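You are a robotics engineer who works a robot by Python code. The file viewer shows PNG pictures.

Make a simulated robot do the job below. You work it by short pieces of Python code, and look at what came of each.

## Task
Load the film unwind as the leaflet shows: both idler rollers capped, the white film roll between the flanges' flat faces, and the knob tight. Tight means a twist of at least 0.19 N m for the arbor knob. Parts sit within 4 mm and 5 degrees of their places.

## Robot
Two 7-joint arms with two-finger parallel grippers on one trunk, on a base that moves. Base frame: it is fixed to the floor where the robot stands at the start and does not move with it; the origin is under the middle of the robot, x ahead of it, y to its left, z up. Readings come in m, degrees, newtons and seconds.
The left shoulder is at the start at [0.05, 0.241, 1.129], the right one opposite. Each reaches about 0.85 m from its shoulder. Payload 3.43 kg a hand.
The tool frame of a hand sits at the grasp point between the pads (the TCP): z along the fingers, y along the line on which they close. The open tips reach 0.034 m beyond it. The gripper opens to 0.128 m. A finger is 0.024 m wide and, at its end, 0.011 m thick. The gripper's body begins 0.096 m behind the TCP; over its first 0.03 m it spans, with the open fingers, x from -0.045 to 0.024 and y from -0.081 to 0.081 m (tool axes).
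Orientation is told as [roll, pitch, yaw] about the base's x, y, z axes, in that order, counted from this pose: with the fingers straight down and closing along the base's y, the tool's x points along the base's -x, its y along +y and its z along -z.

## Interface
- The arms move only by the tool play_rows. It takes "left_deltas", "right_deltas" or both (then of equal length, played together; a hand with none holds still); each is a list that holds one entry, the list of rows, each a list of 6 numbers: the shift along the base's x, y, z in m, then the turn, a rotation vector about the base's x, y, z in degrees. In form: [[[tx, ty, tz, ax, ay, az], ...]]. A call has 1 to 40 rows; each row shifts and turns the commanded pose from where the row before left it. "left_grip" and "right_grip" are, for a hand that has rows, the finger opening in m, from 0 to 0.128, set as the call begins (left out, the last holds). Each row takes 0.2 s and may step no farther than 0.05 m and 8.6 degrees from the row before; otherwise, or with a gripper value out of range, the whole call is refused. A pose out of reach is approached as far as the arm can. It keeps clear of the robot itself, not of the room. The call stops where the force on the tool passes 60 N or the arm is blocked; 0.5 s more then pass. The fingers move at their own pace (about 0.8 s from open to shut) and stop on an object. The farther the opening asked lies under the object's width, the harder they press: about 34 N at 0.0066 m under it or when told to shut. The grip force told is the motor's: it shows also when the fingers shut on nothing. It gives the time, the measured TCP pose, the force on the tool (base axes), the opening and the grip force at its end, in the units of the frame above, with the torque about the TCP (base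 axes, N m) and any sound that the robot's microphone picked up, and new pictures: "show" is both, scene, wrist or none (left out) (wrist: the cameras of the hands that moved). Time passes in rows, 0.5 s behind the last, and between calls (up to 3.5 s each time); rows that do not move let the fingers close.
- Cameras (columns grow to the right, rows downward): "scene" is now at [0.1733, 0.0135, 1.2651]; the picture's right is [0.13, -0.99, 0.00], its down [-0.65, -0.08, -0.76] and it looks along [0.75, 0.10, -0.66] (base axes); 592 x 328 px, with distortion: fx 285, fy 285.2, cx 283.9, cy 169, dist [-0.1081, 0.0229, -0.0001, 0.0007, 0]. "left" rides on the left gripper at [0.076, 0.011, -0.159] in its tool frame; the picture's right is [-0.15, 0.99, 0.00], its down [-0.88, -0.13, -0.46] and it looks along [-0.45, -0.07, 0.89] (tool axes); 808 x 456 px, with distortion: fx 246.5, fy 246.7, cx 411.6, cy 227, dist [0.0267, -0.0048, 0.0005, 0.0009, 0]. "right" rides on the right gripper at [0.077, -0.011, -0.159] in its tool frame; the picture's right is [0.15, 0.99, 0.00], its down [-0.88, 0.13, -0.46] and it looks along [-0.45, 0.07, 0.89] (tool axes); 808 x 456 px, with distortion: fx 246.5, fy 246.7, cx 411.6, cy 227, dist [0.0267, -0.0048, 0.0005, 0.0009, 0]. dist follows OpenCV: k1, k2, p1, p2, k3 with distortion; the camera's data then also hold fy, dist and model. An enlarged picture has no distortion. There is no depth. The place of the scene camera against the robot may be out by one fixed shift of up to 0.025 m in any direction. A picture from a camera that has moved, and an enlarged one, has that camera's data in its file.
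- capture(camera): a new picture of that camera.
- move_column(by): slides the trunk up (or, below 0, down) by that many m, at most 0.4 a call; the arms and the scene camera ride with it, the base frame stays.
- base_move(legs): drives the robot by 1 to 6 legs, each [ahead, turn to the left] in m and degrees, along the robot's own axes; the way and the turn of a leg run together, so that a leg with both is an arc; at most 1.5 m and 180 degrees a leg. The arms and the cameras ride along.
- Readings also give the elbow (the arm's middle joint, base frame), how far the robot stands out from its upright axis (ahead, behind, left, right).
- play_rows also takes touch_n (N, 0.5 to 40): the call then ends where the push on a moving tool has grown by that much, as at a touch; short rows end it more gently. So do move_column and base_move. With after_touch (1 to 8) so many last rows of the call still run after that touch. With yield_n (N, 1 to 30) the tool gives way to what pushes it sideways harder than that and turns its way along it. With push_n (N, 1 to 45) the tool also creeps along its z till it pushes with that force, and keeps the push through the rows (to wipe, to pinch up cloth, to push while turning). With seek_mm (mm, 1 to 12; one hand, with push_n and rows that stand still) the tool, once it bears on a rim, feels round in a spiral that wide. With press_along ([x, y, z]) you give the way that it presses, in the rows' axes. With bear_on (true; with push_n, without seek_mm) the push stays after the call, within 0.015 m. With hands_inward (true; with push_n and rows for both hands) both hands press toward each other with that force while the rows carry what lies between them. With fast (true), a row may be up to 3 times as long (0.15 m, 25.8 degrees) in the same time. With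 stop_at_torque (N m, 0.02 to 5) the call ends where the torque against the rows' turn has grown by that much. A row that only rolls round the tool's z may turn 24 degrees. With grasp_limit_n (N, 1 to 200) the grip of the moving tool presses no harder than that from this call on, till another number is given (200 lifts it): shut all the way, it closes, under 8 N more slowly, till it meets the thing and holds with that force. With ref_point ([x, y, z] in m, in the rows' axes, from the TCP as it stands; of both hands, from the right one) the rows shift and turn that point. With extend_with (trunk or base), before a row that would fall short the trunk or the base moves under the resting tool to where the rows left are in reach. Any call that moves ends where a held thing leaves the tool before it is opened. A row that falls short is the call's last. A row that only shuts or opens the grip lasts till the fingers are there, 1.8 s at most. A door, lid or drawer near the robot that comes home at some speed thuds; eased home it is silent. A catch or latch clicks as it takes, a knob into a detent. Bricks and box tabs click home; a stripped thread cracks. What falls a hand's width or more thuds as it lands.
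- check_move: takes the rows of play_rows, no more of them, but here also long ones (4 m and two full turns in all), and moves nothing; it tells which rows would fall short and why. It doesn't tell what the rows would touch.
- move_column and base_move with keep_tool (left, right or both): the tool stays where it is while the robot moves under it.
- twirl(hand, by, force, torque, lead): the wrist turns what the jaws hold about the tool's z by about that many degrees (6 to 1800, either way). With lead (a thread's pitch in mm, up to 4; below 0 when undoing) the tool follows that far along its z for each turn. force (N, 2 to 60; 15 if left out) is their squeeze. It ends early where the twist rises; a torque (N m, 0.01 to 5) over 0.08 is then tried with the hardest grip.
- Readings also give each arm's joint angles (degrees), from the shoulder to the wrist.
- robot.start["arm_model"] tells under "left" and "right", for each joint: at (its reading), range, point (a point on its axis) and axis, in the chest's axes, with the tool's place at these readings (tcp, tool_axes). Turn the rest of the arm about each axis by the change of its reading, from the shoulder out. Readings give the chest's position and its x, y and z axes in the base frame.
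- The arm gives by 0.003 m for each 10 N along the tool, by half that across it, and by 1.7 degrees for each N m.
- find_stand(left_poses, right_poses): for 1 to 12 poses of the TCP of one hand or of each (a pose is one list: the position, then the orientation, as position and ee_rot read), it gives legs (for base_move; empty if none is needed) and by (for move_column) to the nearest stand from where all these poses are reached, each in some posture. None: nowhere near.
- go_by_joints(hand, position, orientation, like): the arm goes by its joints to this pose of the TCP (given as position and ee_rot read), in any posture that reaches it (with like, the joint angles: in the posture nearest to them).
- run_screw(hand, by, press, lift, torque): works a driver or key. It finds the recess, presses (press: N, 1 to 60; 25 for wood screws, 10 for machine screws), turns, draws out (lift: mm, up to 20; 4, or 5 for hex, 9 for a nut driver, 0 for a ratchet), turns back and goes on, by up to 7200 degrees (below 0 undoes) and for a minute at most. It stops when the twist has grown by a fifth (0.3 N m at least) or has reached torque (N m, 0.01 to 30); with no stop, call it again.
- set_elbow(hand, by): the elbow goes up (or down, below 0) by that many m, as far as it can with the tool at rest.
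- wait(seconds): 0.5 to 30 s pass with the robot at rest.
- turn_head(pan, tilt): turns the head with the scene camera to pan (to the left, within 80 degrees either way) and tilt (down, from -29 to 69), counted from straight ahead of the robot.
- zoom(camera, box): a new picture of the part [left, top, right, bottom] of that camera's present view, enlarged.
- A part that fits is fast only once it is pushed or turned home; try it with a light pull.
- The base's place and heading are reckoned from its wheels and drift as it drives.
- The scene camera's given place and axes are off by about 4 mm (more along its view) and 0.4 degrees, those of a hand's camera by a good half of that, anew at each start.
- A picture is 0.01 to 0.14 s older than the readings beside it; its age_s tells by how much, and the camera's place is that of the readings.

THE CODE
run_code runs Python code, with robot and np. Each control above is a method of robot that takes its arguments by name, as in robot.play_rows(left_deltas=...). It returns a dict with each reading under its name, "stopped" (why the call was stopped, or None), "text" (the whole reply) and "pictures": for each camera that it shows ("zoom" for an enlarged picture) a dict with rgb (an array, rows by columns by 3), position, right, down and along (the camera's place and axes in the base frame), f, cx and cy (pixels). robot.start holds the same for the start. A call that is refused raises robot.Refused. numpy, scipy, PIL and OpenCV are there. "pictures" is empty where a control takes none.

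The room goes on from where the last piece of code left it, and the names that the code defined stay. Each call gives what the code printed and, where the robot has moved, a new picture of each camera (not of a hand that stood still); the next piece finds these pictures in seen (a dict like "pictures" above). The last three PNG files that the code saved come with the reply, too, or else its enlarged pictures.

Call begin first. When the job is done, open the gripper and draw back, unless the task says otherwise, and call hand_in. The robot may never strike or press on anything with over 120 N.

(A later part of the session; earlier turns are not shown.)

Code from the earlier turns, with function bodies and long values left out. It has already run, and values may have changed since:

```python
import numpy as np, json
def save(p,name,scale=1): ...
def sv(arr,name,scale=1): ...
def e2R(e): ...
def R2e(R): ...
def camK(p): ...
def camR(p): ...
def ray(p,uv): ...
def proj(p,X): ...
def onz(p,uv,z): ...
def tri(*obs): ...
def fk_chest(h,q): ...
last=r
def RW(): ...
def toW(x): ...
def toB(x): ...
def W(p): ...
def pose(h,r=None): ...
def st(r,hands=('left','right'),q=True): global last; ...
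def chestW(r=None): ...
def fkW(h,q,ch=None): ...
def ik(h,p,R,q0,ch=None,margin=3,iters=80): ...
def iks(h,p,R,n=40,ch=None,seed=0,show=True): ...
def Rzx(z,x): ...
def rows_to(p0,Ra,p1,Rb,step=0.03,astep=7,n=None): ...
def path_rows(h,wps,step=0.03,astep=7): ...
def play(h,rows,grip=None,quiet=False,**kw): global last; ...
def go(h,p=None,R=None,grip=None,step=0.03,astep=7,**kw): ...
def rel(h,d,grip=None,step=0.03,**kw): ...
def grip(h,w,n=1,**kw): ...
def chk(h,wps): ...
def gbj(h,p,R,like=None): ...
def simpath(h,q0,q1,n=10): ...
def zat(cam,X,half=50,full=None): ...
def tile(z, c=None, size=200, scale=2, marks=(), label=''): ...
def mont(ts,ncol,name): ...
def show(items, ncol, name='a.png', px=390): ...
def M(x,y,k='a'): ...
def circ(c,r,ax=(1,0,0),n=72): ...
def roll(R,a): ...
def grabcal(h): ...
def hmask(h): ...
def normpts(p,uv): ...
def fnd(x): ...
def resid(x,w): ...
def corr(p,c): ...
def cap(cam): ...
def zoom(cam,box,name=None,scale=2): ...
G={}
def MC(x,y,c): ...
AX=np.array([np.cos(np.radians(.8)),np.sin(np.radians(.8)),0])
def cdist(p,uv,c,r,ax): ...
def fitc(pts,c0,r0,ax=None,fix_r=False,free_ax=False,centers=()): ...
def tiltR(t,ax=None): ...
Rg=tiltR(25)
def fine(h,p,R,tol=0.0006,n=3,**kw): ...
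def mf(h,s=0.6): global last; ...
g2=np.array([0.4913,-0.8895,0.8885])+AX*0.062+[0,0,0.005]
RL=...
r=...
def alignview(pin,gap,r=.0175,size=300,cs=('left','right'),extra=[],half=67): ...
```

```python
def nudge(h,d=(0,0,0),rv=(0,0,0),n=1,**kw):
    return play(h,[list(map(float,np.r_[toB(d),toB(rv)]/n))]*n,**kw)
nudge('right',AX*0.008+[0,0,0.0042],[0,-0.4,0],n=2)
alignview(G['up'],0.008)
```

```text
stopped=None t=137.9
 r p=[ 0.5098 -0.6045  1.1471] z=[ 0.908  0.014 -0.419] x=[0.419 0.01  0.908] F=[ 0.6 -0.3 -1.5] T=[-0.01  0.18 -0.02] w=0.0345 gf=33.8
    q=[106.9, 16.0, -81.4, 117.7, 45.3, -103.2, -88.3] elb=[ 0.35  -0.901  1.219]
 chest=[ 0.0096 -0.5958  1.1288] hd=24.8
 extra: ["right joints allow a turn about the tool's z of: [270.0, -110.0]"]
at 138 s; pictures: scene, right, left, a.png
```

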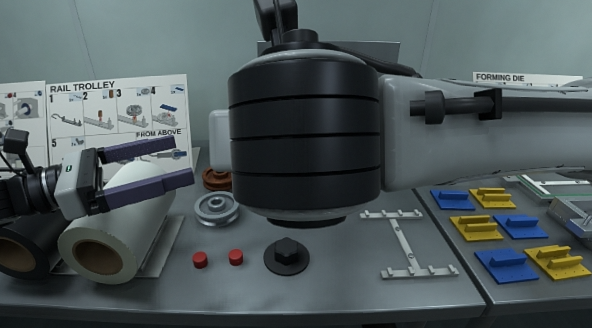

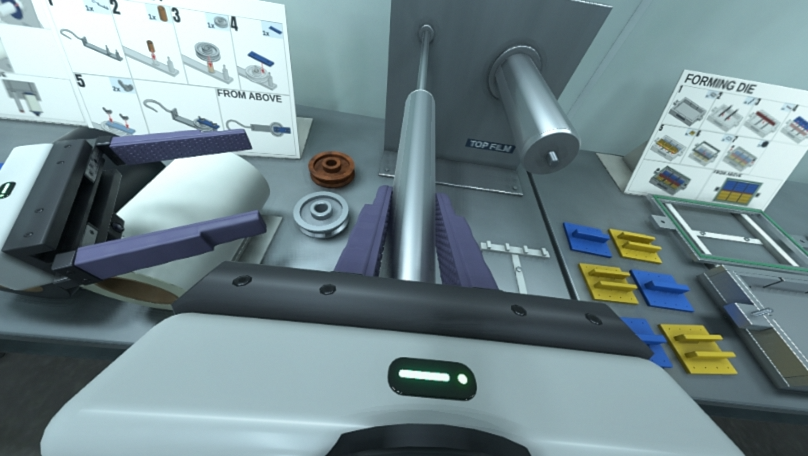

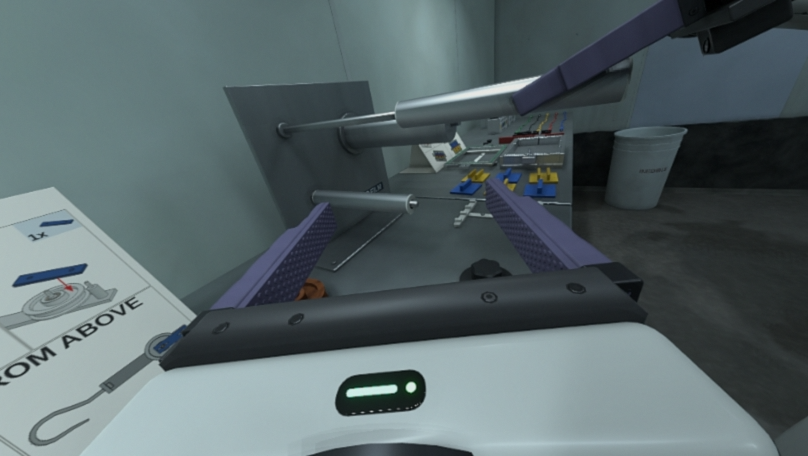

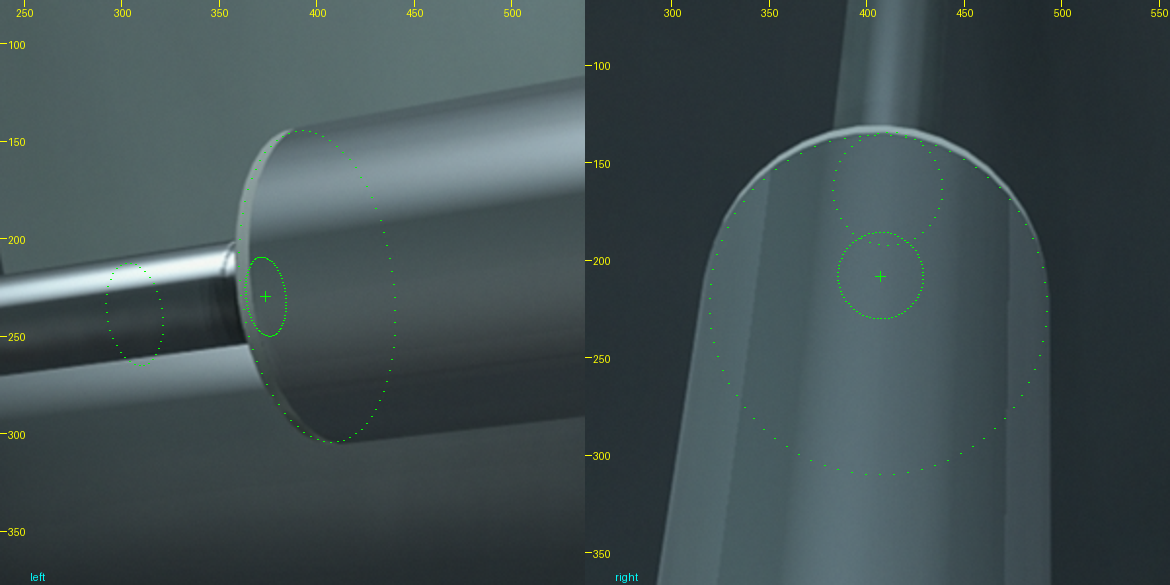

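```python
r=rel('right',AX*0.03,step=0.003,touch_n=5,quiet=True); print(pose('right')[0],mf('right').round(2))
if not r['stopped']:
  for i in range(5):
    r=rel('right',AX*0.045,step=0.006,touch_n=6,quiet=True)
    print(pose('right')[0],mf('right').round(2),toW(last['right_ft_torque']).round(2))
    if r['stopped']: break
```

```text
[ 0.5388 -0.6023  1.1483] [-0.33 -0.23 -2.91]
[ 0.5849 -0.6024  1.1473] [ 0.18  0.01 -2.55] [-0.03  0.23 -0.02]
[ 0.6312 -0.6025  1.148 ] [-0.86  0.4  -4.96] [-0.    0.38  0.04]
[ 0.6763 -0.6009  1.148 ] [-0.49  2.65 -4.25] [0.02 0.21 0.08]
[ 0.7209 -0.6004  1.1473] [-0.35  3.16 -3.79] [ 0.02  0.13 -0.01]
[ 0.7645 -0.5988  1.1473] [-0.82  4.05 -4.96] [ 0.04  0.18 -0.13]
at 155 s; pictures: scene, right, left
```

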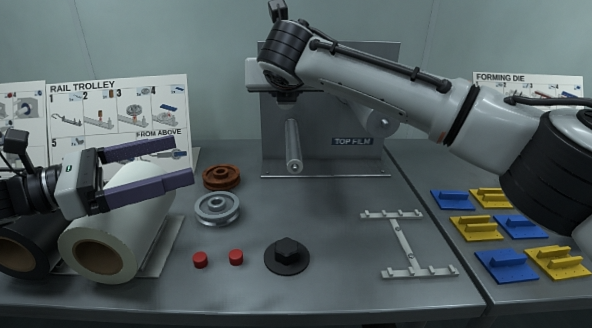

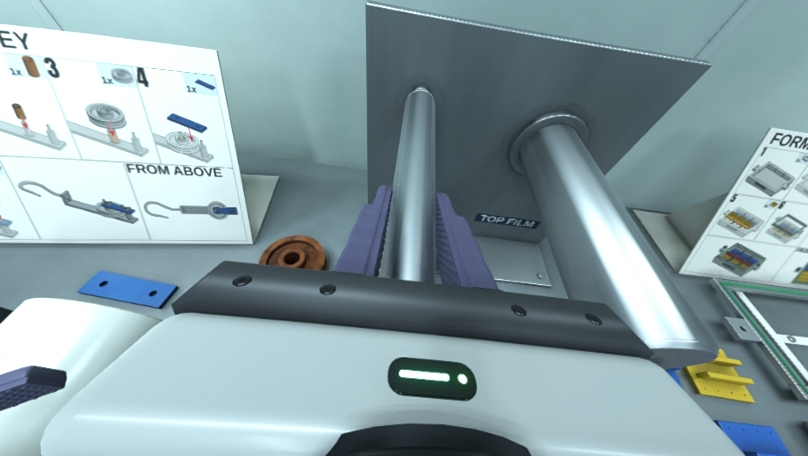

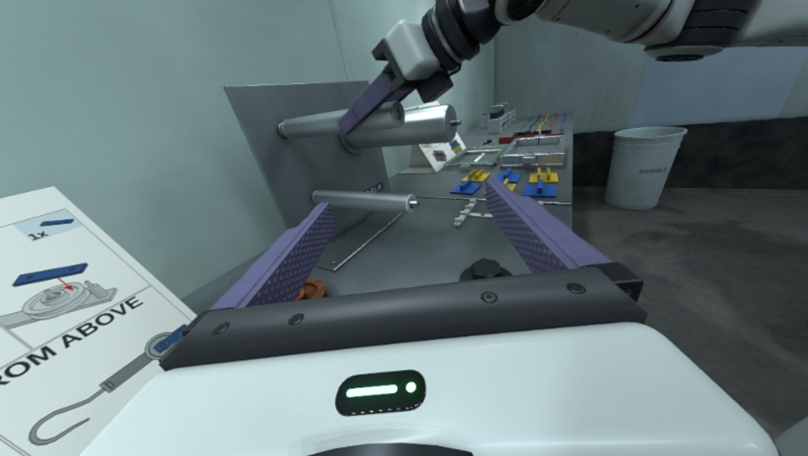

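```python
rel('right',[0,0.0008,-0.0006],quiet=True); print(mf('right').round(2))
r=rel('right',AX*0.03,step=0.002,touch_n=5); print(mf('right').round(2))
if r['stopped']:
    grip('right',0.06,quiet=True)
    r=rel('right',-AX*0.16+[0,0,0.015],step=0.02)
    alignview(G['up'],-0.013)
```

```text
[-0.27  2.76 -4.13]
stopped=stopped in row 10 (right hand): the force on the tool changed by as much as was asked; the commanded pose now lies on the row's line, as far along as the tool got t=158.7
 r p=[ 0.7779 -0.5979  1.1487] z=[ 0.911  0.015 -0.412] x=[0.411 0.009 0.911] F=[-0.9 -0.3 -1.9] T=[ 0.01  0.12 -0.03] w=0.0345 gf=34.0
    q=[100.4, 0.5, -84.6, 50.6, 41.0, -60.4, -119.8] elb=[ 0.365 -0.822  1.187]
 chest=[ 0.0086 -0.5952  1.1289] hd=24.8
 extra: ["right joints allow a turn about the tool's z of: [290.0, -60.0]", "stopped in row 10 (right hand): the force on the tool changed by as much as was asked; the commanded pose now lies on the row's line, as far along as the tool got"]
[-0.78 -0.   -1.57]
stopped=None t=162.3
 r p=[ 0.6198 -0.6     1.1643] z=[ 0.91   0.015 -0.415] x=[0.415 0.009 0.91 ] F=[ 0.3 -0.5  0.7] T=[ 0.01 -0.03 -0.02] w=0.0596 gf=0.1
    q=[104.1, 14.5, -81.8, 96.0, 40.3, -87.9, -102.0] elb=[ 0.357 -0.898  1.205]
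 chest=[ 0.0086 -0.5952  1.1289] hd=24.8
 extra: ["right joints allow a turn about the tool's z of: [230.0, -90.0]"]
at 162 s; pictures: scene, right, a.png
```

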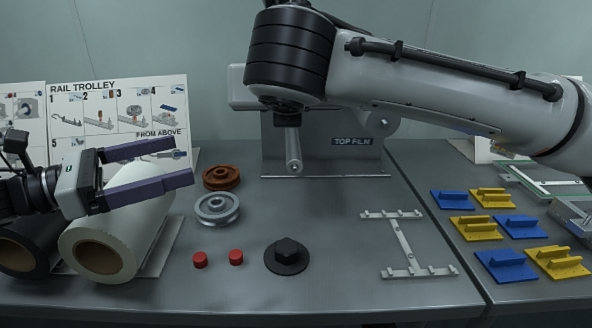

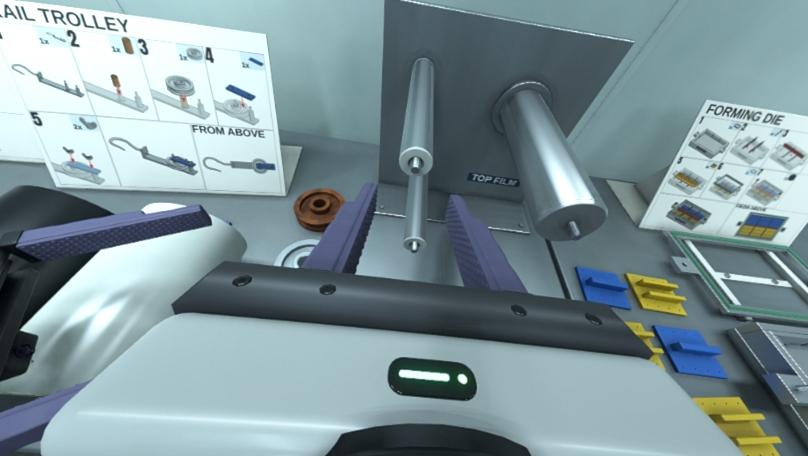

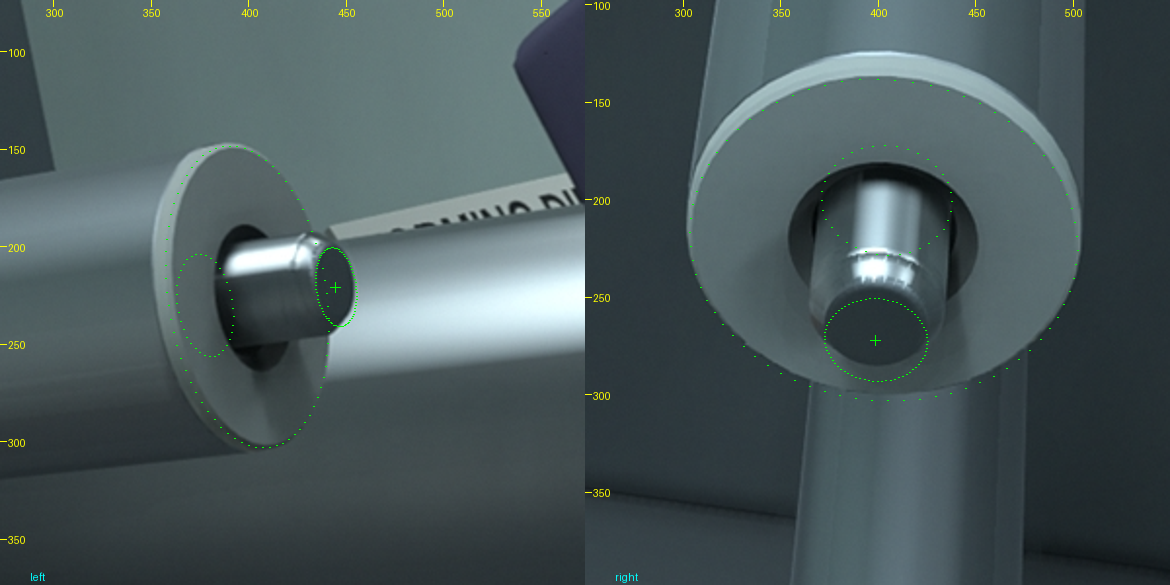

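```python
Robs=Rzx([0.5,0.866,-0.1],[0,0,1])
r=play('right',path_rows('right',[([0.56,-0.66,1.15],None),([0.55,-0.80,1.06],Robs)],step=0.03),grip=0.128)
Rdn=Rzx([0,0,-1],[1,0,0])
c2=np.array([0.568,-0.503,0.898])
RH=Rzx(AX,[0,0,1])
chk('left',[([0.55,-0.47,1.08],Rzx([0.7,-0.2,-0.7],[0,0,1])),(c2+[0,0,0.10],Rdn),(c2,Rdn),(c2+[0,0,0.12],Rdn),([0.60,-0.58,1.0],RH),(G['lo']-AX*0.02,RH)])
```

```text
stopped=None t=166.1
 r p=[ 0.5506 -0.7995  1.0593] z=[ 0.497  0.861 -0.104] x=[0.05  0.092 0.995] F=[-0.7  0.2 -0.9] T=[-0.01  0.   -0.02] w=0.1283 gf=0.1
    q=[101.8, 73.2, -112.4, 102.6, 8.6, 31.3, -102.6] elb=[ 0.169 -1.128  1.142]
 chest=[ 0.0084 -0.5951  1.1288] hd=24.8
 extra: ["right joints allow a turn about the tool's z of: [290.0, -120.0]"]
every row is in reach
at 166 s; pictures: scene, right
```

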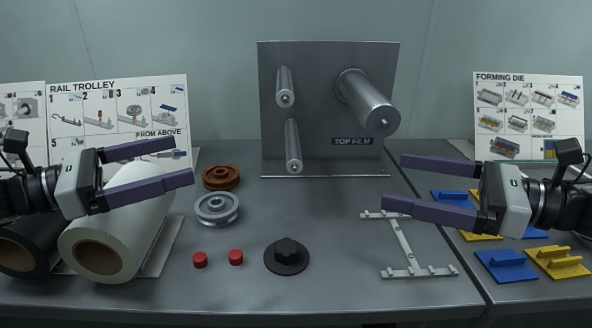

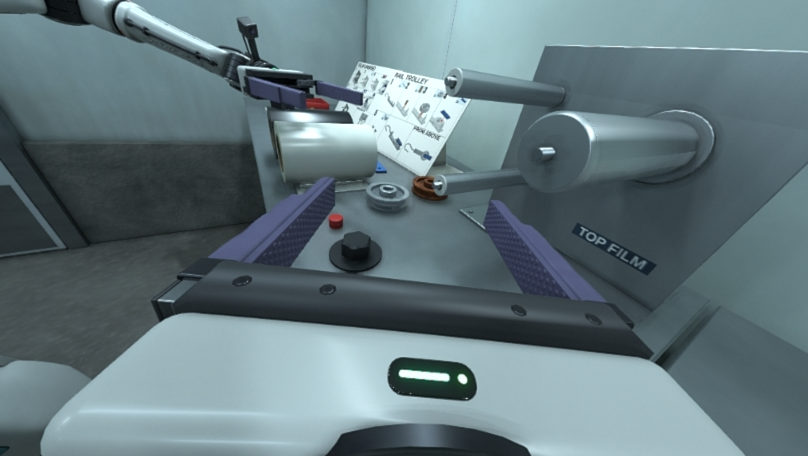

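```python
r=play('left',path_rows('left',[([0.55,-0.47,1.08],Rzx([0.7,-0.2,-0.7],[0,0,1])),(c2+[0,0,0.06],Rdn)]),grip=0.06)
F={c:cap(c) for c in ('left','scene','right')}
its=[]
for X in ([0.568,-0.503,0.872],[0.5586,-0.434,0.872]):
    for c in F: its.append((zat(c,X,67 if c!='scene' else 49,F[c]),X,280 if c=='left' else 160,[],c))
show(its,3)
```

```text
stopped=None t=169.7
 l p=[ 0.5662 -0.5047  0.9578] z=[-0.007 -0.002 -1.   ] x=[ 1.    -0.005 -0.007] F=[0.3 0.1 0.6] T=[ 0.02 -0.01 -0.02] w=0.0598 gf=0.0
    q=[114.4, 10.7, -122.1, 64.9, 124.2, -78.3, -136.7] elb=[ 0.345 -0.314  1.246]
 chest=[ 0.0084 -0.5951  1.1284] hd=24.8
 extra: ["left joints allow a turn about the tool's z of: [40.0, -320.0]"]
at 170 s; pictures: scene, left, a.png
```

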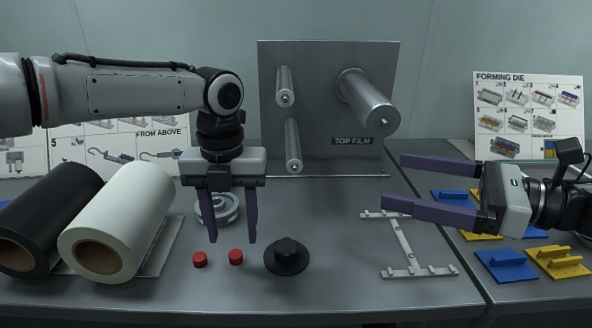

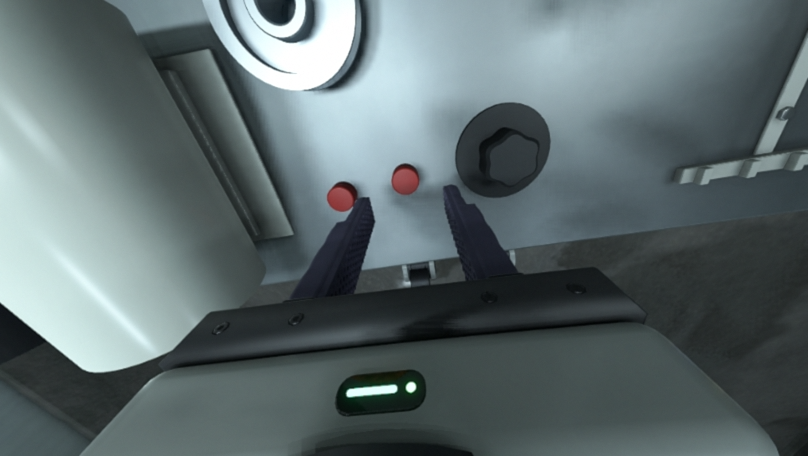

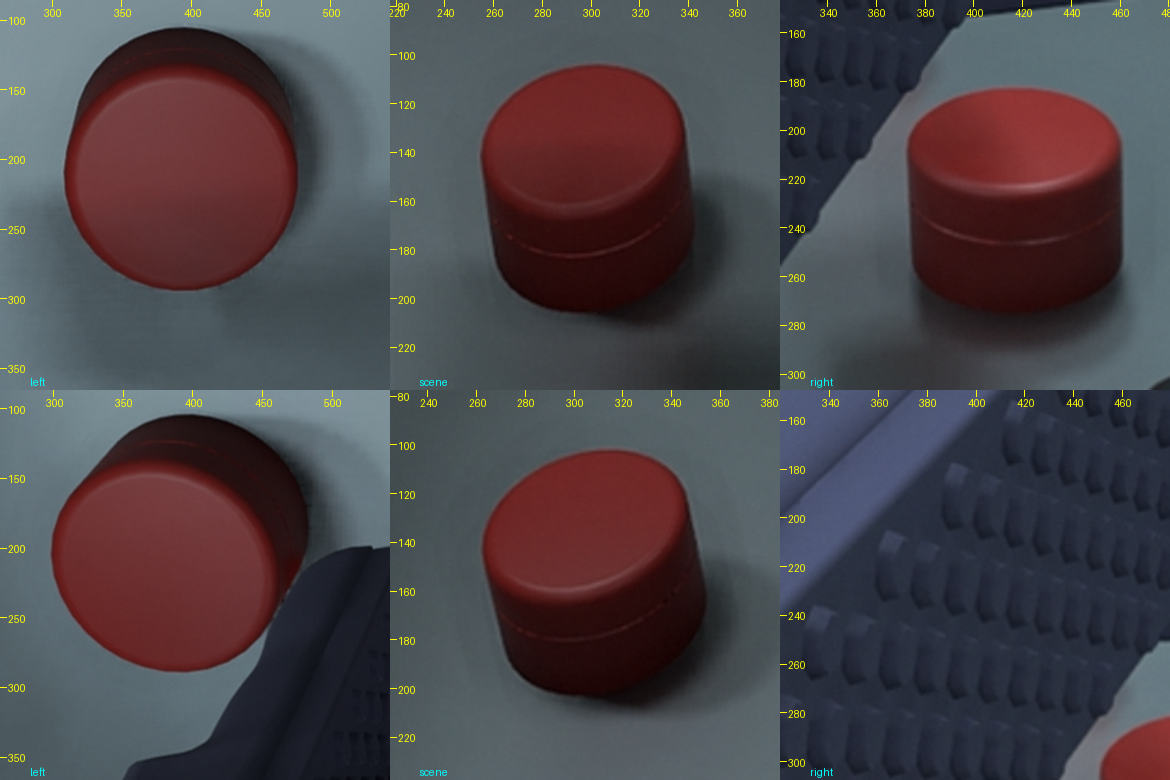

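```python
UP=np.array([0,0,1.])
t2,e=tri(M(181,178),M(583,139),M(1015,138)); print(t2,e)
t1,e=tri(M(165,567),M(585,526)); print(t1,e)
top=fitc([M(64,175),M(297,175),M(183,290),M(482,155),M(597,65),M(685,125),M(908,148),M(1015,88),M(1122,148)],t2,.013,ax=UP)
bot=fitc([M(183,27),M(110,62),M(255,60),M(583,312),M(510,283),M(675,270),M(1017,311),M(935,287),M(1100,288)],t2-[0,0,.017],.013,ax=UP)
print(onz(F['left'],(503,150),0.864),onz(F['left'],(513,159),0.89))
```

```text
[ 0.5729 -0.5022  0.8791] [0.0003, 0.0009, 0.001]
[ 0.5637 -0.4333  0.8782] [0.0001, 0.0001]
c [ 0.5734 -0.5023  0.8789] r 0.0139 ax [0. 0. 1.] rms mm 0.59
c [ 0.5721 -0.5024  0.8606] r 0.0136 ax [0. 0. 1.] rms mm 0.70
[ 0.5845 -0.6021  0.864 ] [ 0.5813 -0.6025  0.89  ]
at 170 s; pictures: none, as the robot has not moved
```

```python
go('left',[0.573,-0.5023,0.92],Rdn,grip=0.05,step=0.02,quiet=True); print(pose('left')[0])
r=rel('left',[0,0,-0.0215],step=0.005,touch_n=4)
F={c:cap(c) for c in ('left','scene','right')}
X=[0.573,-0.5023,0.872]
show([(zat(c,X,67 if c!='scene' else 49,F[c]),X,450 if c=='left' else 320,[],c) for c in F],3)
```

```text
[ 0.5733 -0.4999  0.9196]
stopped=None t=172.0
 l p=[ 0.5763 -0.5006  0.8991] z=[ 0.007  0.    -1.   ] x=[1.    0.009 0.007] F=[ 0.6 -0.2 -0.6] T=[ 0.06  0.02 -0.03] w=0.05 gf=0.1
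    q=[109.0, 10.1, -124.8, 64.8, 121.4, -71.7, -136.0] elb=[ 0.353 -0.315  1.218]
 chest=[ 0.01   -0.5952  1.1276] hd=24.8
 extra: ["left joints allow a turn about the tool's z of: [40.0, -310.0]"]
at 172 s; pictures: scene, left, a.png
```

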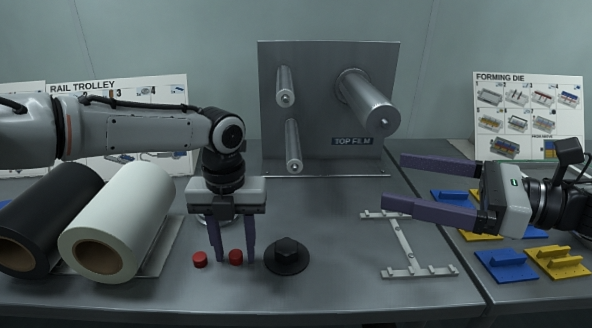

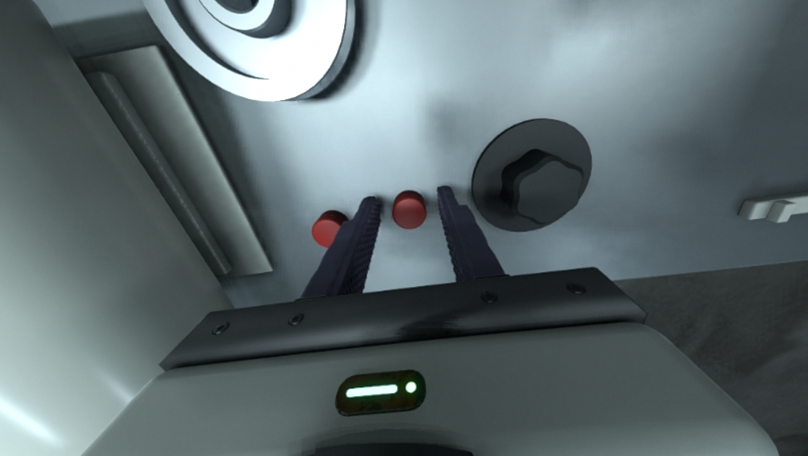

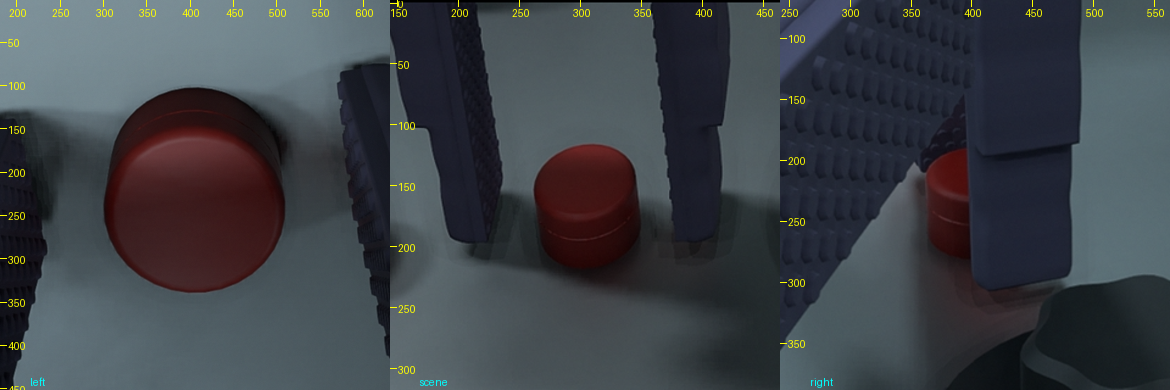

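```python
def intool(h,X):
    p,R=pose(h); return R.T@(np.array(X)-p)
def ontoolz(h,pic,uv,zt):
    p,R=pose(h); o,v=ray(pic,uv); o=R.T@(o-p); v=R.T@v; return o+v*(zt-o[2])/v[2]
ct=ontoolz('left',*M(195,209),0.8991-0.879); print(ct)
d=pose('left')[1]@[ct[0],ct[1],0]; print(d)
rel('left',[d[0],d[1],-0.0005],quiet=True)
grip('left',0.0)
rel('left',[0,0,0.05],step=0.015)
F={c:cap(c) for c in ('left','scene','right')}
X=pose('left')[0]+[0,0,-0.028]
show([(zat(c,X,67 if c!='scene' else 49,F[c]),X,400 if c=='left' else 300,[],c) for c in F],3)
```

```text
[-0.0027  0.0018  0.0201]
[-0.0027 -0.0018 -0.    ]
stopped=None t=173.4
 l p=[ 0.571  -0.5025  0.8986] z=[ 0.009  0.    -1.   ] x=[1.    0.007 0.009] F=[ 0.3 -0.8  0.6] T=[-0.    0.02 -0.03] w=0.0266 gf=33.7
    q=[109.3, 10.4, -124.7, 66.2, 121.1, -71.2, -135.1] elb=[ 0.353 -0.312  1.219]
 chest=[ 0.01   -0.5953  1.1276] hd=24.8
 extra: ['left_mean force: [-0.06, -0.1, -0.14]', 'right_mean force: [0.03, -0.25, 0.01]', "left joints allow a turn about the tool's z of: [40.0, -310.0]"]
stopped=None t=174.6
 l p=[ 0.5713 -0.503   0.9487] z=[ 0.009 -0.002 -1.   ] x=[1.    0.009 0.009] F=[-0.3 -0.3  0.1] T=[0.02 0.01 0.01] w=0.0266 gf=33.9
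    q=[113.6, 10.9, -122.5, 65.3, 123.1, -76.5, -136.0] elb=[ 0.345 -0.313  1.24 ]
 chest=[ 0.0099 -0.5952  1.128 ] hd=24.8
 extra: ["left joints allow a turn about the tool's z of: [40.0, -320.0]"]
at 175 s; pictures: scene, left, a.png
```

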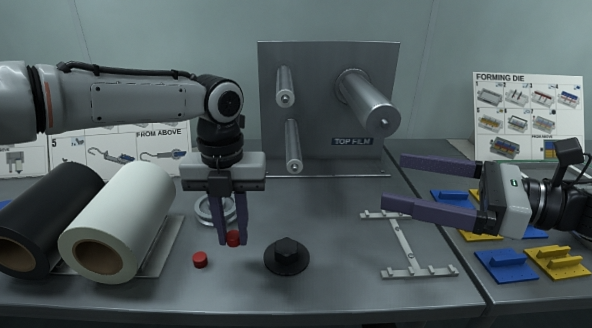

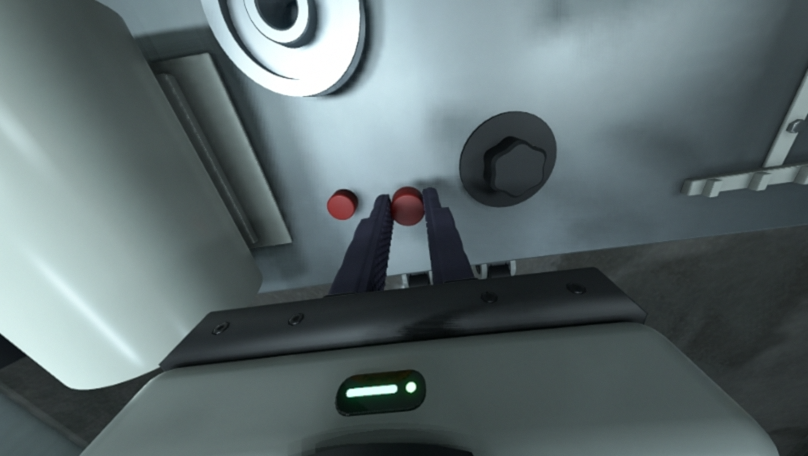

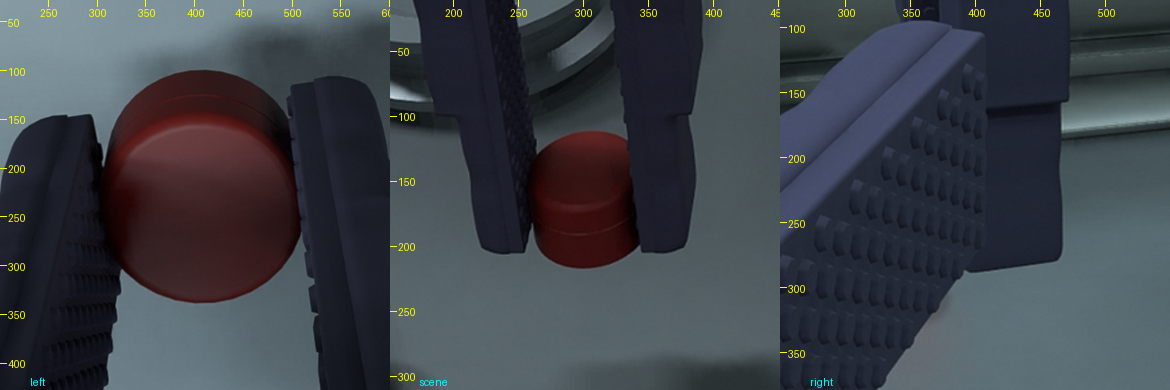

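```python
Rs=Rzx([0.35,-0.93,-0.1],[0,0,1])
r=play('left',path_rows('left',[([0.55,-0.53,1.03],Rzx([0.5,-0.3,-0.8],[1,0,0.5])),([0.55,-0.58,1.07],Rs)]))
p,R=pose('left'); X=p+R[:,2]*0.0376
show([(zat(c,X,67 if c!='scene' else 49),X,300,[X],c) for c in ('right','scene')],2,px=560)
```

```text
stopped=None t=178.5
 l p=[ 0.5492 -0.5797  1.0705] z=[ 0.352 -0.931 -0.101] x=[ 0.031 -0.096  0.995] F=[-0.3  0.9 -0.5] T=[ 0.03 -0.03  0.02] w=0.0266 gf=34.1
    q=[104.6, 46.5, -115.6, 103.2, 39.5, 19.1, -126.3] elb=[ 0.281 -0.142  1.175]
 chest=[ 0.0093 -0.5966  1.1287] hd=24.8
 extra: ["left joints allow a turn about the tool's z of: [130.0, -320.0]"]
at 178 s; pictures: scene, left, a.png
```

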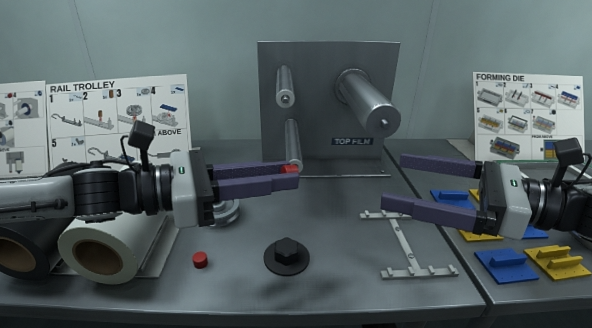

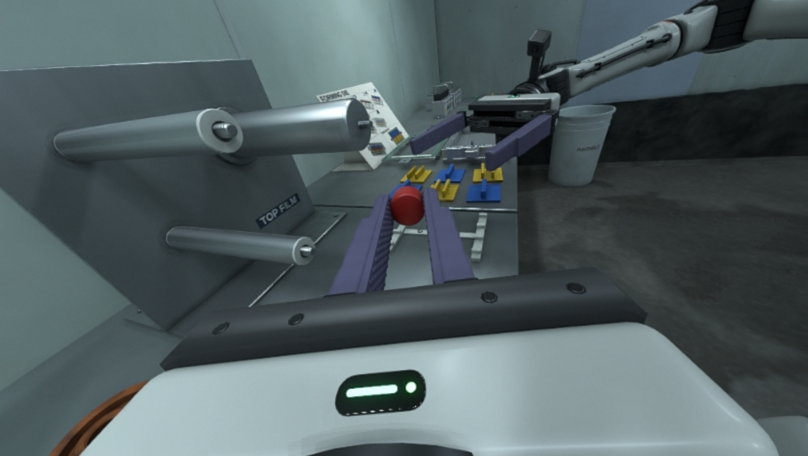

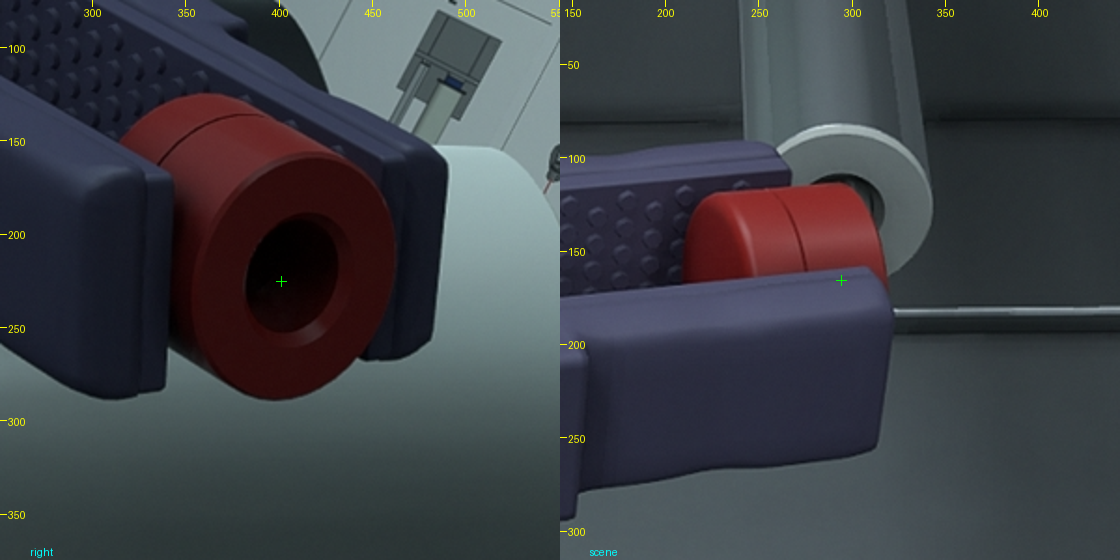

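```python
rel('right',[0.0,-0.045,0],quiet=True)
AX=np.array([np.cos(np.radians(.9)),np.sin(np.radians(.9)),0]); RH=Rzx(AX,[0,0,1])
pc=G['lo']-AX*(0.0376+0.010)-[0,0,0.001]
r=play('left',path_rows('left',[([0.60,-0.60,1.02],RH),(pc,RH)],step=0.02))
def capview(pin,gap):
    t=pin-AX*gap
    alignview(pin,gap,r=.0135,size=330,cs=('left','scene','right'),extra=[circ(t-AX*0.018,.0135),circ(pin+AX*0.013,.0175)])
capview(G['lo'],0.010)
```

```text
stopped=None t=182.7
 l p=[ 0.6621 -0.6224  0.9862] z=[1.    0.016 0.002] x=[-0.002 -0.007  1.   ] F=[-0.1  0.5 -0.6] T=[-0.    0.07  0.01] w=0.0266 gf=33.9
    q=[43.7, -0.3, -58.4, 84.7, -43.7, -64.6, -109.5] elb=[ 0.279 -0.372  0.911]
 chest=[ 0.0093 -0.5965  1.1287] hd=24.8
 extra: ["left joints allow a turn about the tool's z of: [130.0, -110.0]"]
at 183 s; pictures: scene, right, left, a.png
```

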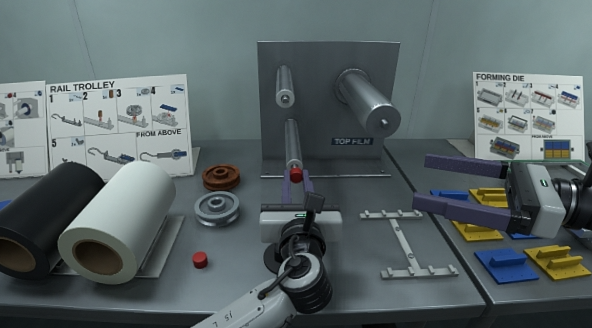

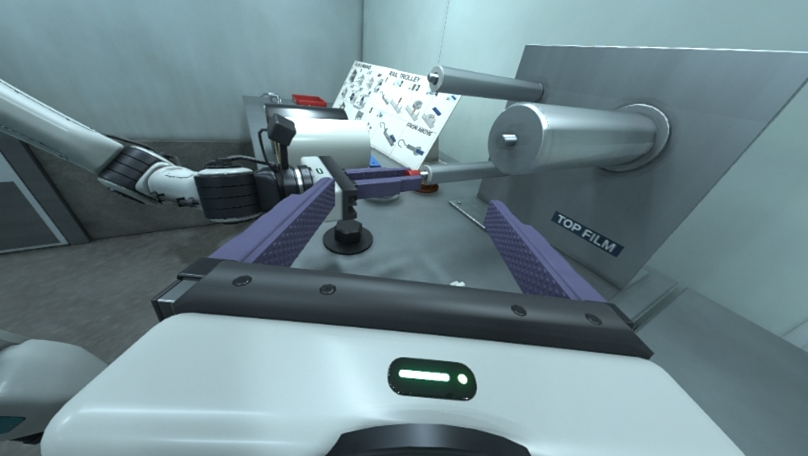

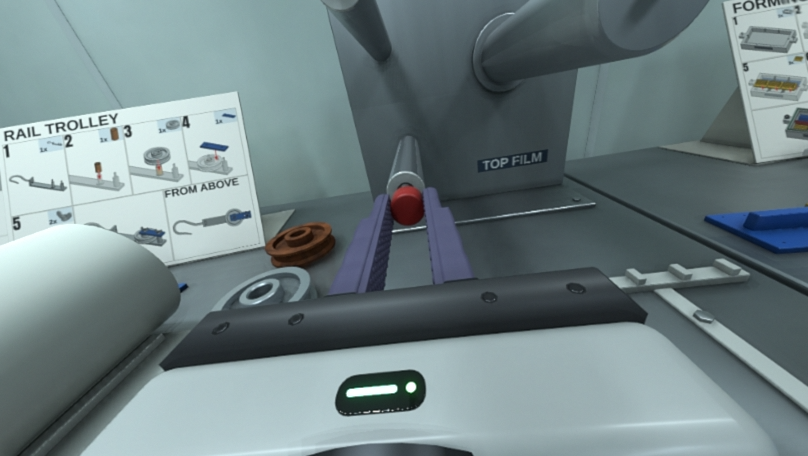

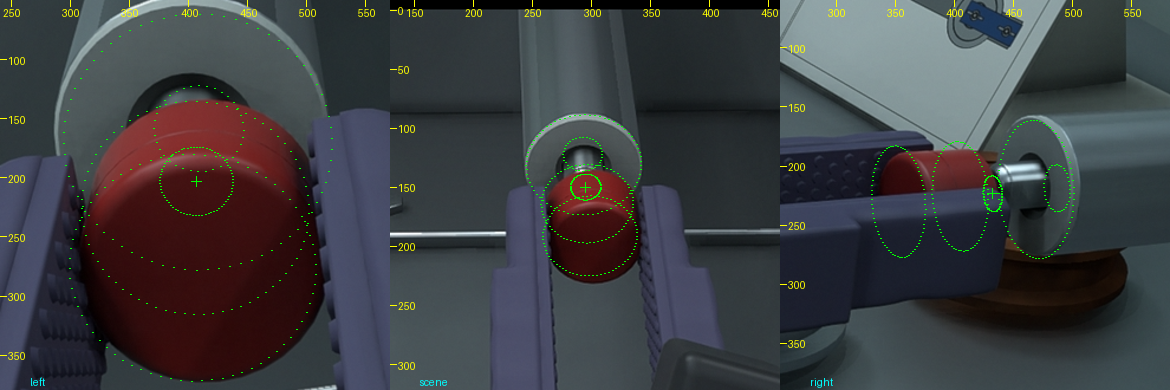

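```python
rel('left',AX*0.005+[0,0.0011,0.0026])
def capview(pin,gap,cs=('left','scene','right')):
    t=pin-AX*gap; its=[]
    for c in cs:
        its.append((zat(c,t,67 if c!='scene' else 49),t,{'left':330,'scene':170,'right':200}[c],[circ(t,.0135),circ(t-AX*0.018,.0135),circ(pin+AX*0.013,.0175)],c))
    show(its,3)
capview(G['lo'],0.005)
```

```text
stopped=None t=183.2
 l p=[ 0.6666 -0.6193  0.9899] z=[1.    0.014 0.   ] x=[-0.    -0.007  1.   ] F=[ 0.   1.  -0.6] T=[-0.01  0.03  0.  ] w=0.0266 gf=33.9
    q=[44.3, -0.2, -57.9, 84.2, -43.0, -64.0, -109.8] elb=[ 0.282 -0.373  0.914]
 chest=[ 0.0095 -0.5965  1.1287] hd=24.8
 extra: ["left joints allow a turn about the tool's z of: [130.0, -110.0]"]
at 183 s; pictures: scene, left, a.png
```

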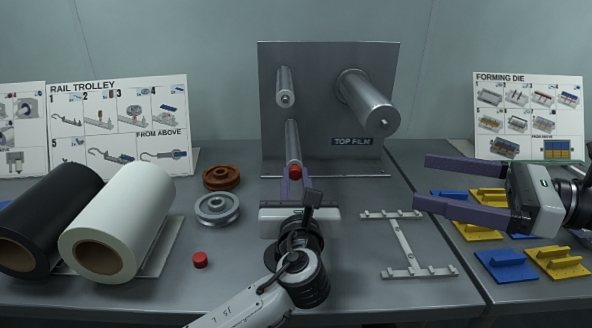

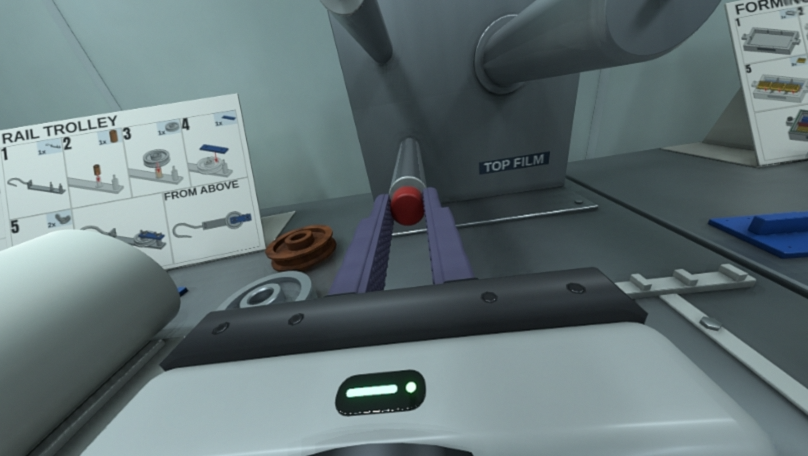

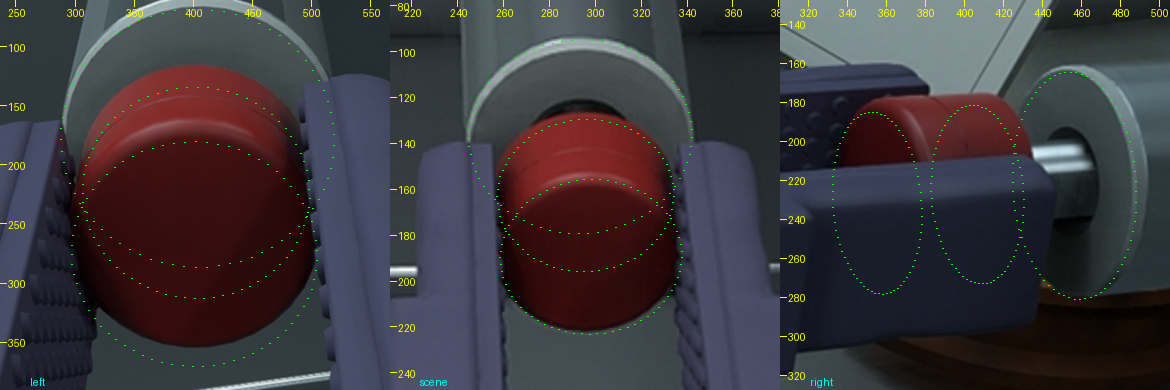

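```python
rel('left',[0,0,-0.0008],quiet=True)
def extras(r):
    known=('clock','left_','right_','trunk travel','robot x','stands out','chest ','head pan','left joints','right joints')
    return [l for l in r['text'].split('\n') if not l.startswith(known)]
def creep(h,d,n,fmax,show_=True):
    u=np.array(d)/np.linalg.norm(d)
    for i in range(n):
        r=play(h,[list(map(float,np.r_[toB(d),0,0,0]))]+[[0.]*6]*3,quiet=True)
        f=toW(r.get(h+'_mean force',r[h+'_wrist_force']))
        if show_: print(i,pose(h)[0],f.round(1),toW(r[h+'_ft_torque']).round(2),extras(r))
        if r['stopped'] or -f@u>fmax: break
    return r
r=creep('left',AX*0.0015,12,15)
capview(G['lo'],-0.011)
```

```text
0 [ 0.6678 -0.6204  0.9881] [-0.2  0.4 -0.1] [-0.   -0.03  0.01] []
1 [ 0.6686 -0.6189  0.9882] [ 0.2  0.2 -0.3] [ 0.03 -0.01  0.  ] []
2 [ 0.6702 -0.6199  0.9886] [-0.3 -0.  -0.1] [ 0.01  0.03 -0.01] []
3 [ 0.6713 -0.6182  0.9872] [-1.  -0.4  0.3] [ 0.01 -0.03 -0.05] []
4 [ 0.6741 -0.6189  0.9886] [-0.3 -0.8  0.1] [-0.   -0.01 -0.04] []
5 [ 0.6742 -0.6193  0.9888] [-0.2 -0.3  0.1] [-0.    0.02  0.  ] []
6 [ 0.6767 -0.6212  0.9898] [-0.3  0.  -0.5] [ 0.01 -0.    0.01] []
7 [ 0.6789 -0.6201  0.9885] [0.1 0.3 0.4] [0.02 0.01 0.01] []
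8 [ 0.6803 -0.6205  0.988 ] [0.1 0.1 0.3] [-0.05  0.02  0.01] []
9 [ 0.6805 -0.6201  0.989 ] [-3.7  1.6 -0. ] [-0.04 -0.01  0.1 ] []
10 [ 0.6806 -0.6202  0.989 ] [-5.4  2.1 -0.1] [-0.04 -0.01  0.06] []
11 [ 0.6806 -0.6201  0.989 ] [-9.8  3.8 -0.6] [-0.03 -0.09  0.04] ['heard: snap']
at 194 s; pictures: scene, left, a.png
```

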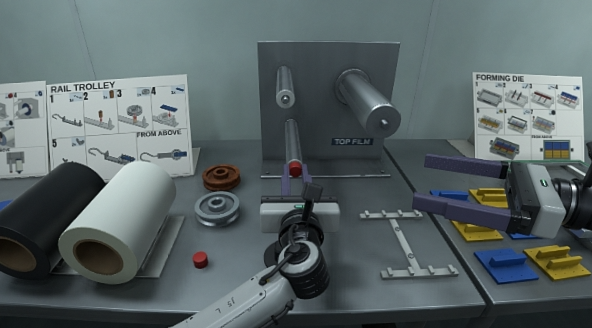

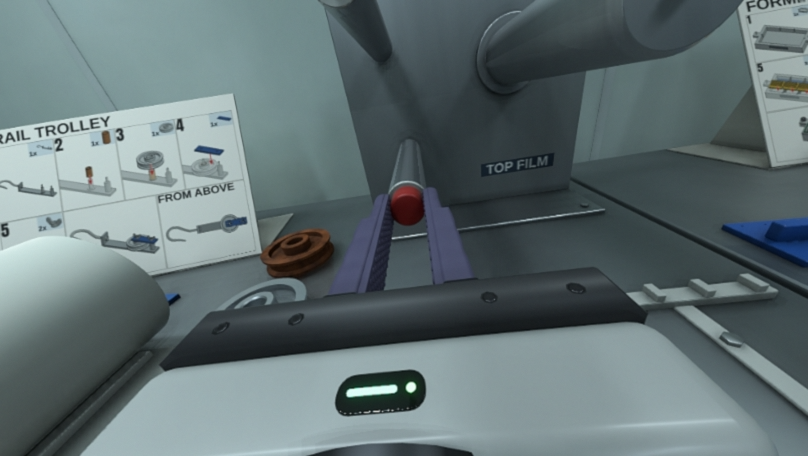

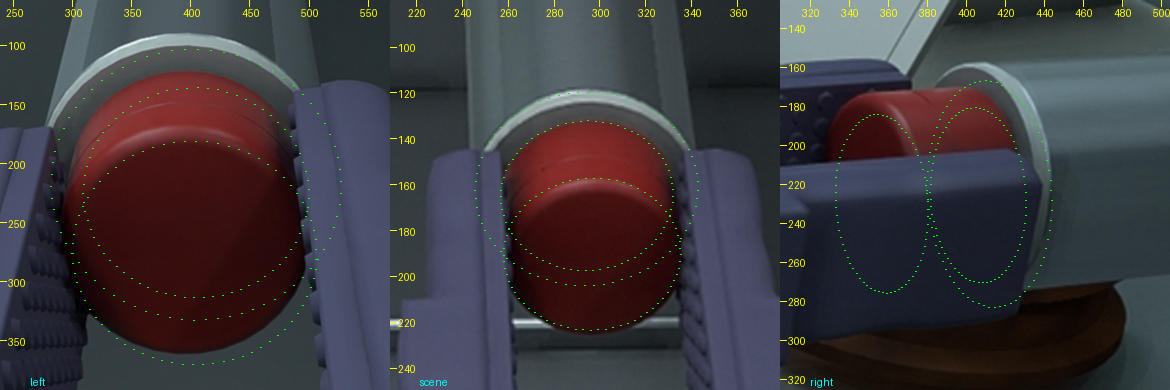

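```python
r=creep('left',-AX*0.001,7,2.5)
grip('left',0.05,quiet=True)
r=rel('left',-AX*0.06+[0,0,0.01],step=0.015)
capview(G['lo'],-0.011)
```

```text
0 [ 0.6805 -0.6201  0.989 ] [-7.8  3.  -0.6] [ 0.   -0.01  0.08] []
1 [ 0.6805 -0.6201  0.989 ] [-5.2  2.5 -0.6] [ 0.02 -0.08  0.01] []
2 [ 0.6802 -0.6199  0.9891] [-4.   2.3  0.1] [ 0.01 -0.02  0.01] []
3 [ 0.6799 -0.6201  0.9886] [-2.4  2.8 -0.4] [0.04 0.   0.03] []
4 [ 0.6799 -0.6201  0.9886] [-2.3  2.2  0.2] [ 0.03 -0.01  0.06] []
5 [ 0.6799 -0.6201  0.9886] [-0.4  2.  -0.3] [ 0.01 -0.    0.02] []
6 [ 0.6799 -0.6201  0.9886] [3.3 3.1 0.5] [ 0.01 -0.03  0.03] []
stopped=None t=203.3
 l p=[ 0.6179 -0.6226  0.999 ] z=[1.    0.012 0.001] x=[-0.    -0.005  1.   ] F=[-0.2  0.7  0.1] T=[ 0.    0.01 -0.01] w=0.0507 gf=0.0
    q=[40.4, 0.9, -59.9, 95.1, -44.1, -71.1, -114.1] elb=[ 0.269 -0.366  0.903]
 chest=[ 0.0095 -0.5962  1.1285] hd=24.8
 extra: ["left joints allow a turn about the tool's z of: [130.0, -100.0]"]
at 203 s; pictures: scene, left, a.png
```

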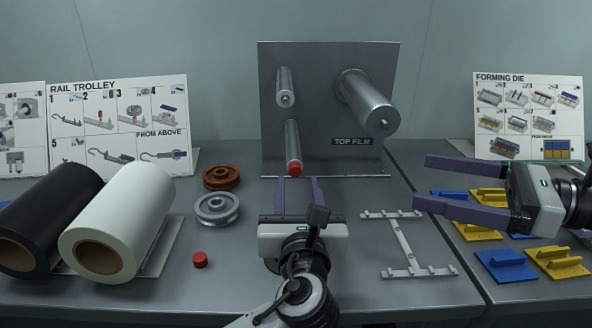

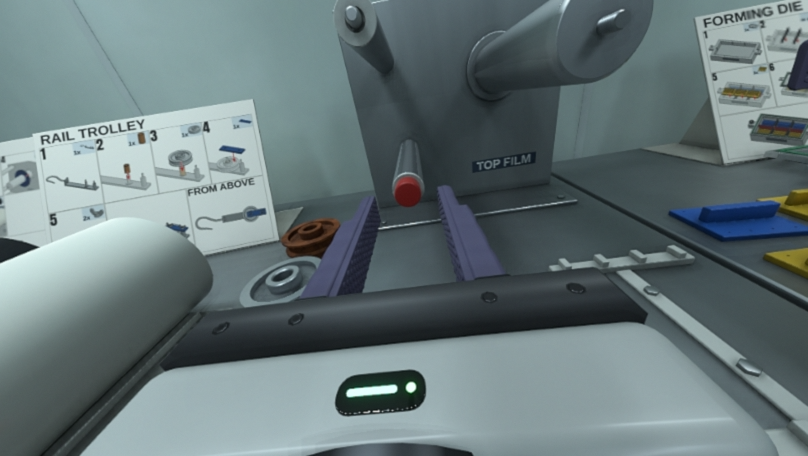

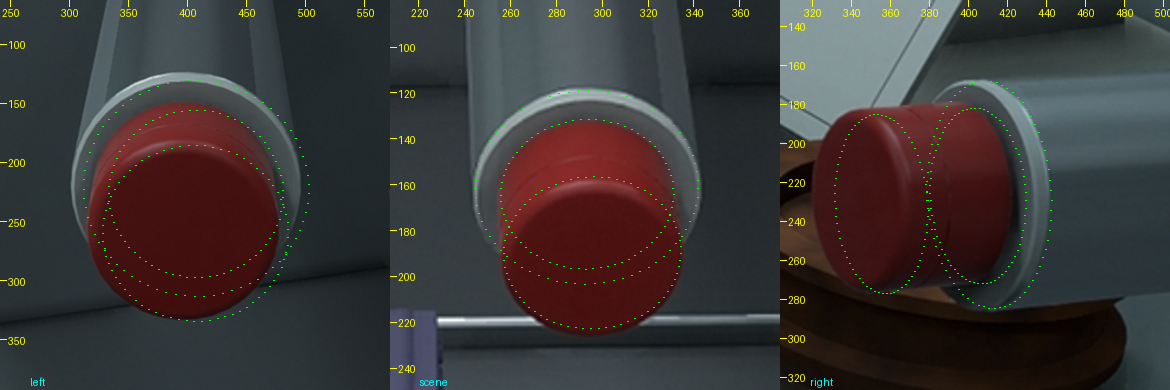

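```python
r=play('left',path_rows('left',[([0.57,-0.58,1.05],RH),([0.55,-0.47,1.08],Rzx([0.7,0,-0.7],[0,0,1])),([0.47,-0.34,1.10],Rzx([0.8,0.1,-0.6],[0,0,1]))]),grip=0.128)
F={c:cap(c) for c in ('left','scene','right')}
X=onz(F['scene'],(97,258),0.925); print(X)
show([(zat(c,X,{'left':160,'scene':100,'right':100}[c],F[c]),X,{'left':456,'scene':328,'right':400}[c],[],c) for c in F],3)
```

```text
stopped=None t=208.2
 l p=[ 0.4713 -0.3415  1.0994] z=[ 0.797  0.098 -0.596] x=[0.592 0.073 0.803] F=[ 0.4 -0.1 -0.9] T=[ 0.04  0.01 -0.01] w=0.1282 gf=0.1
    q=[104.0, 64.7, -76.7, 139.3, 60.8, -92.9, -102.7] elb=[ 0.201 -0.082  1.17 ]
 chest=[ 0.0097 -0.5962  1.1288] hd=24.8
 extra: ["left joints allow a turn about the tool's z of: [70.0, -290.0]"]
[ 0.5112 -0.2702  0.925 ]
at 208 s; pictures: scene, left, a.png
```

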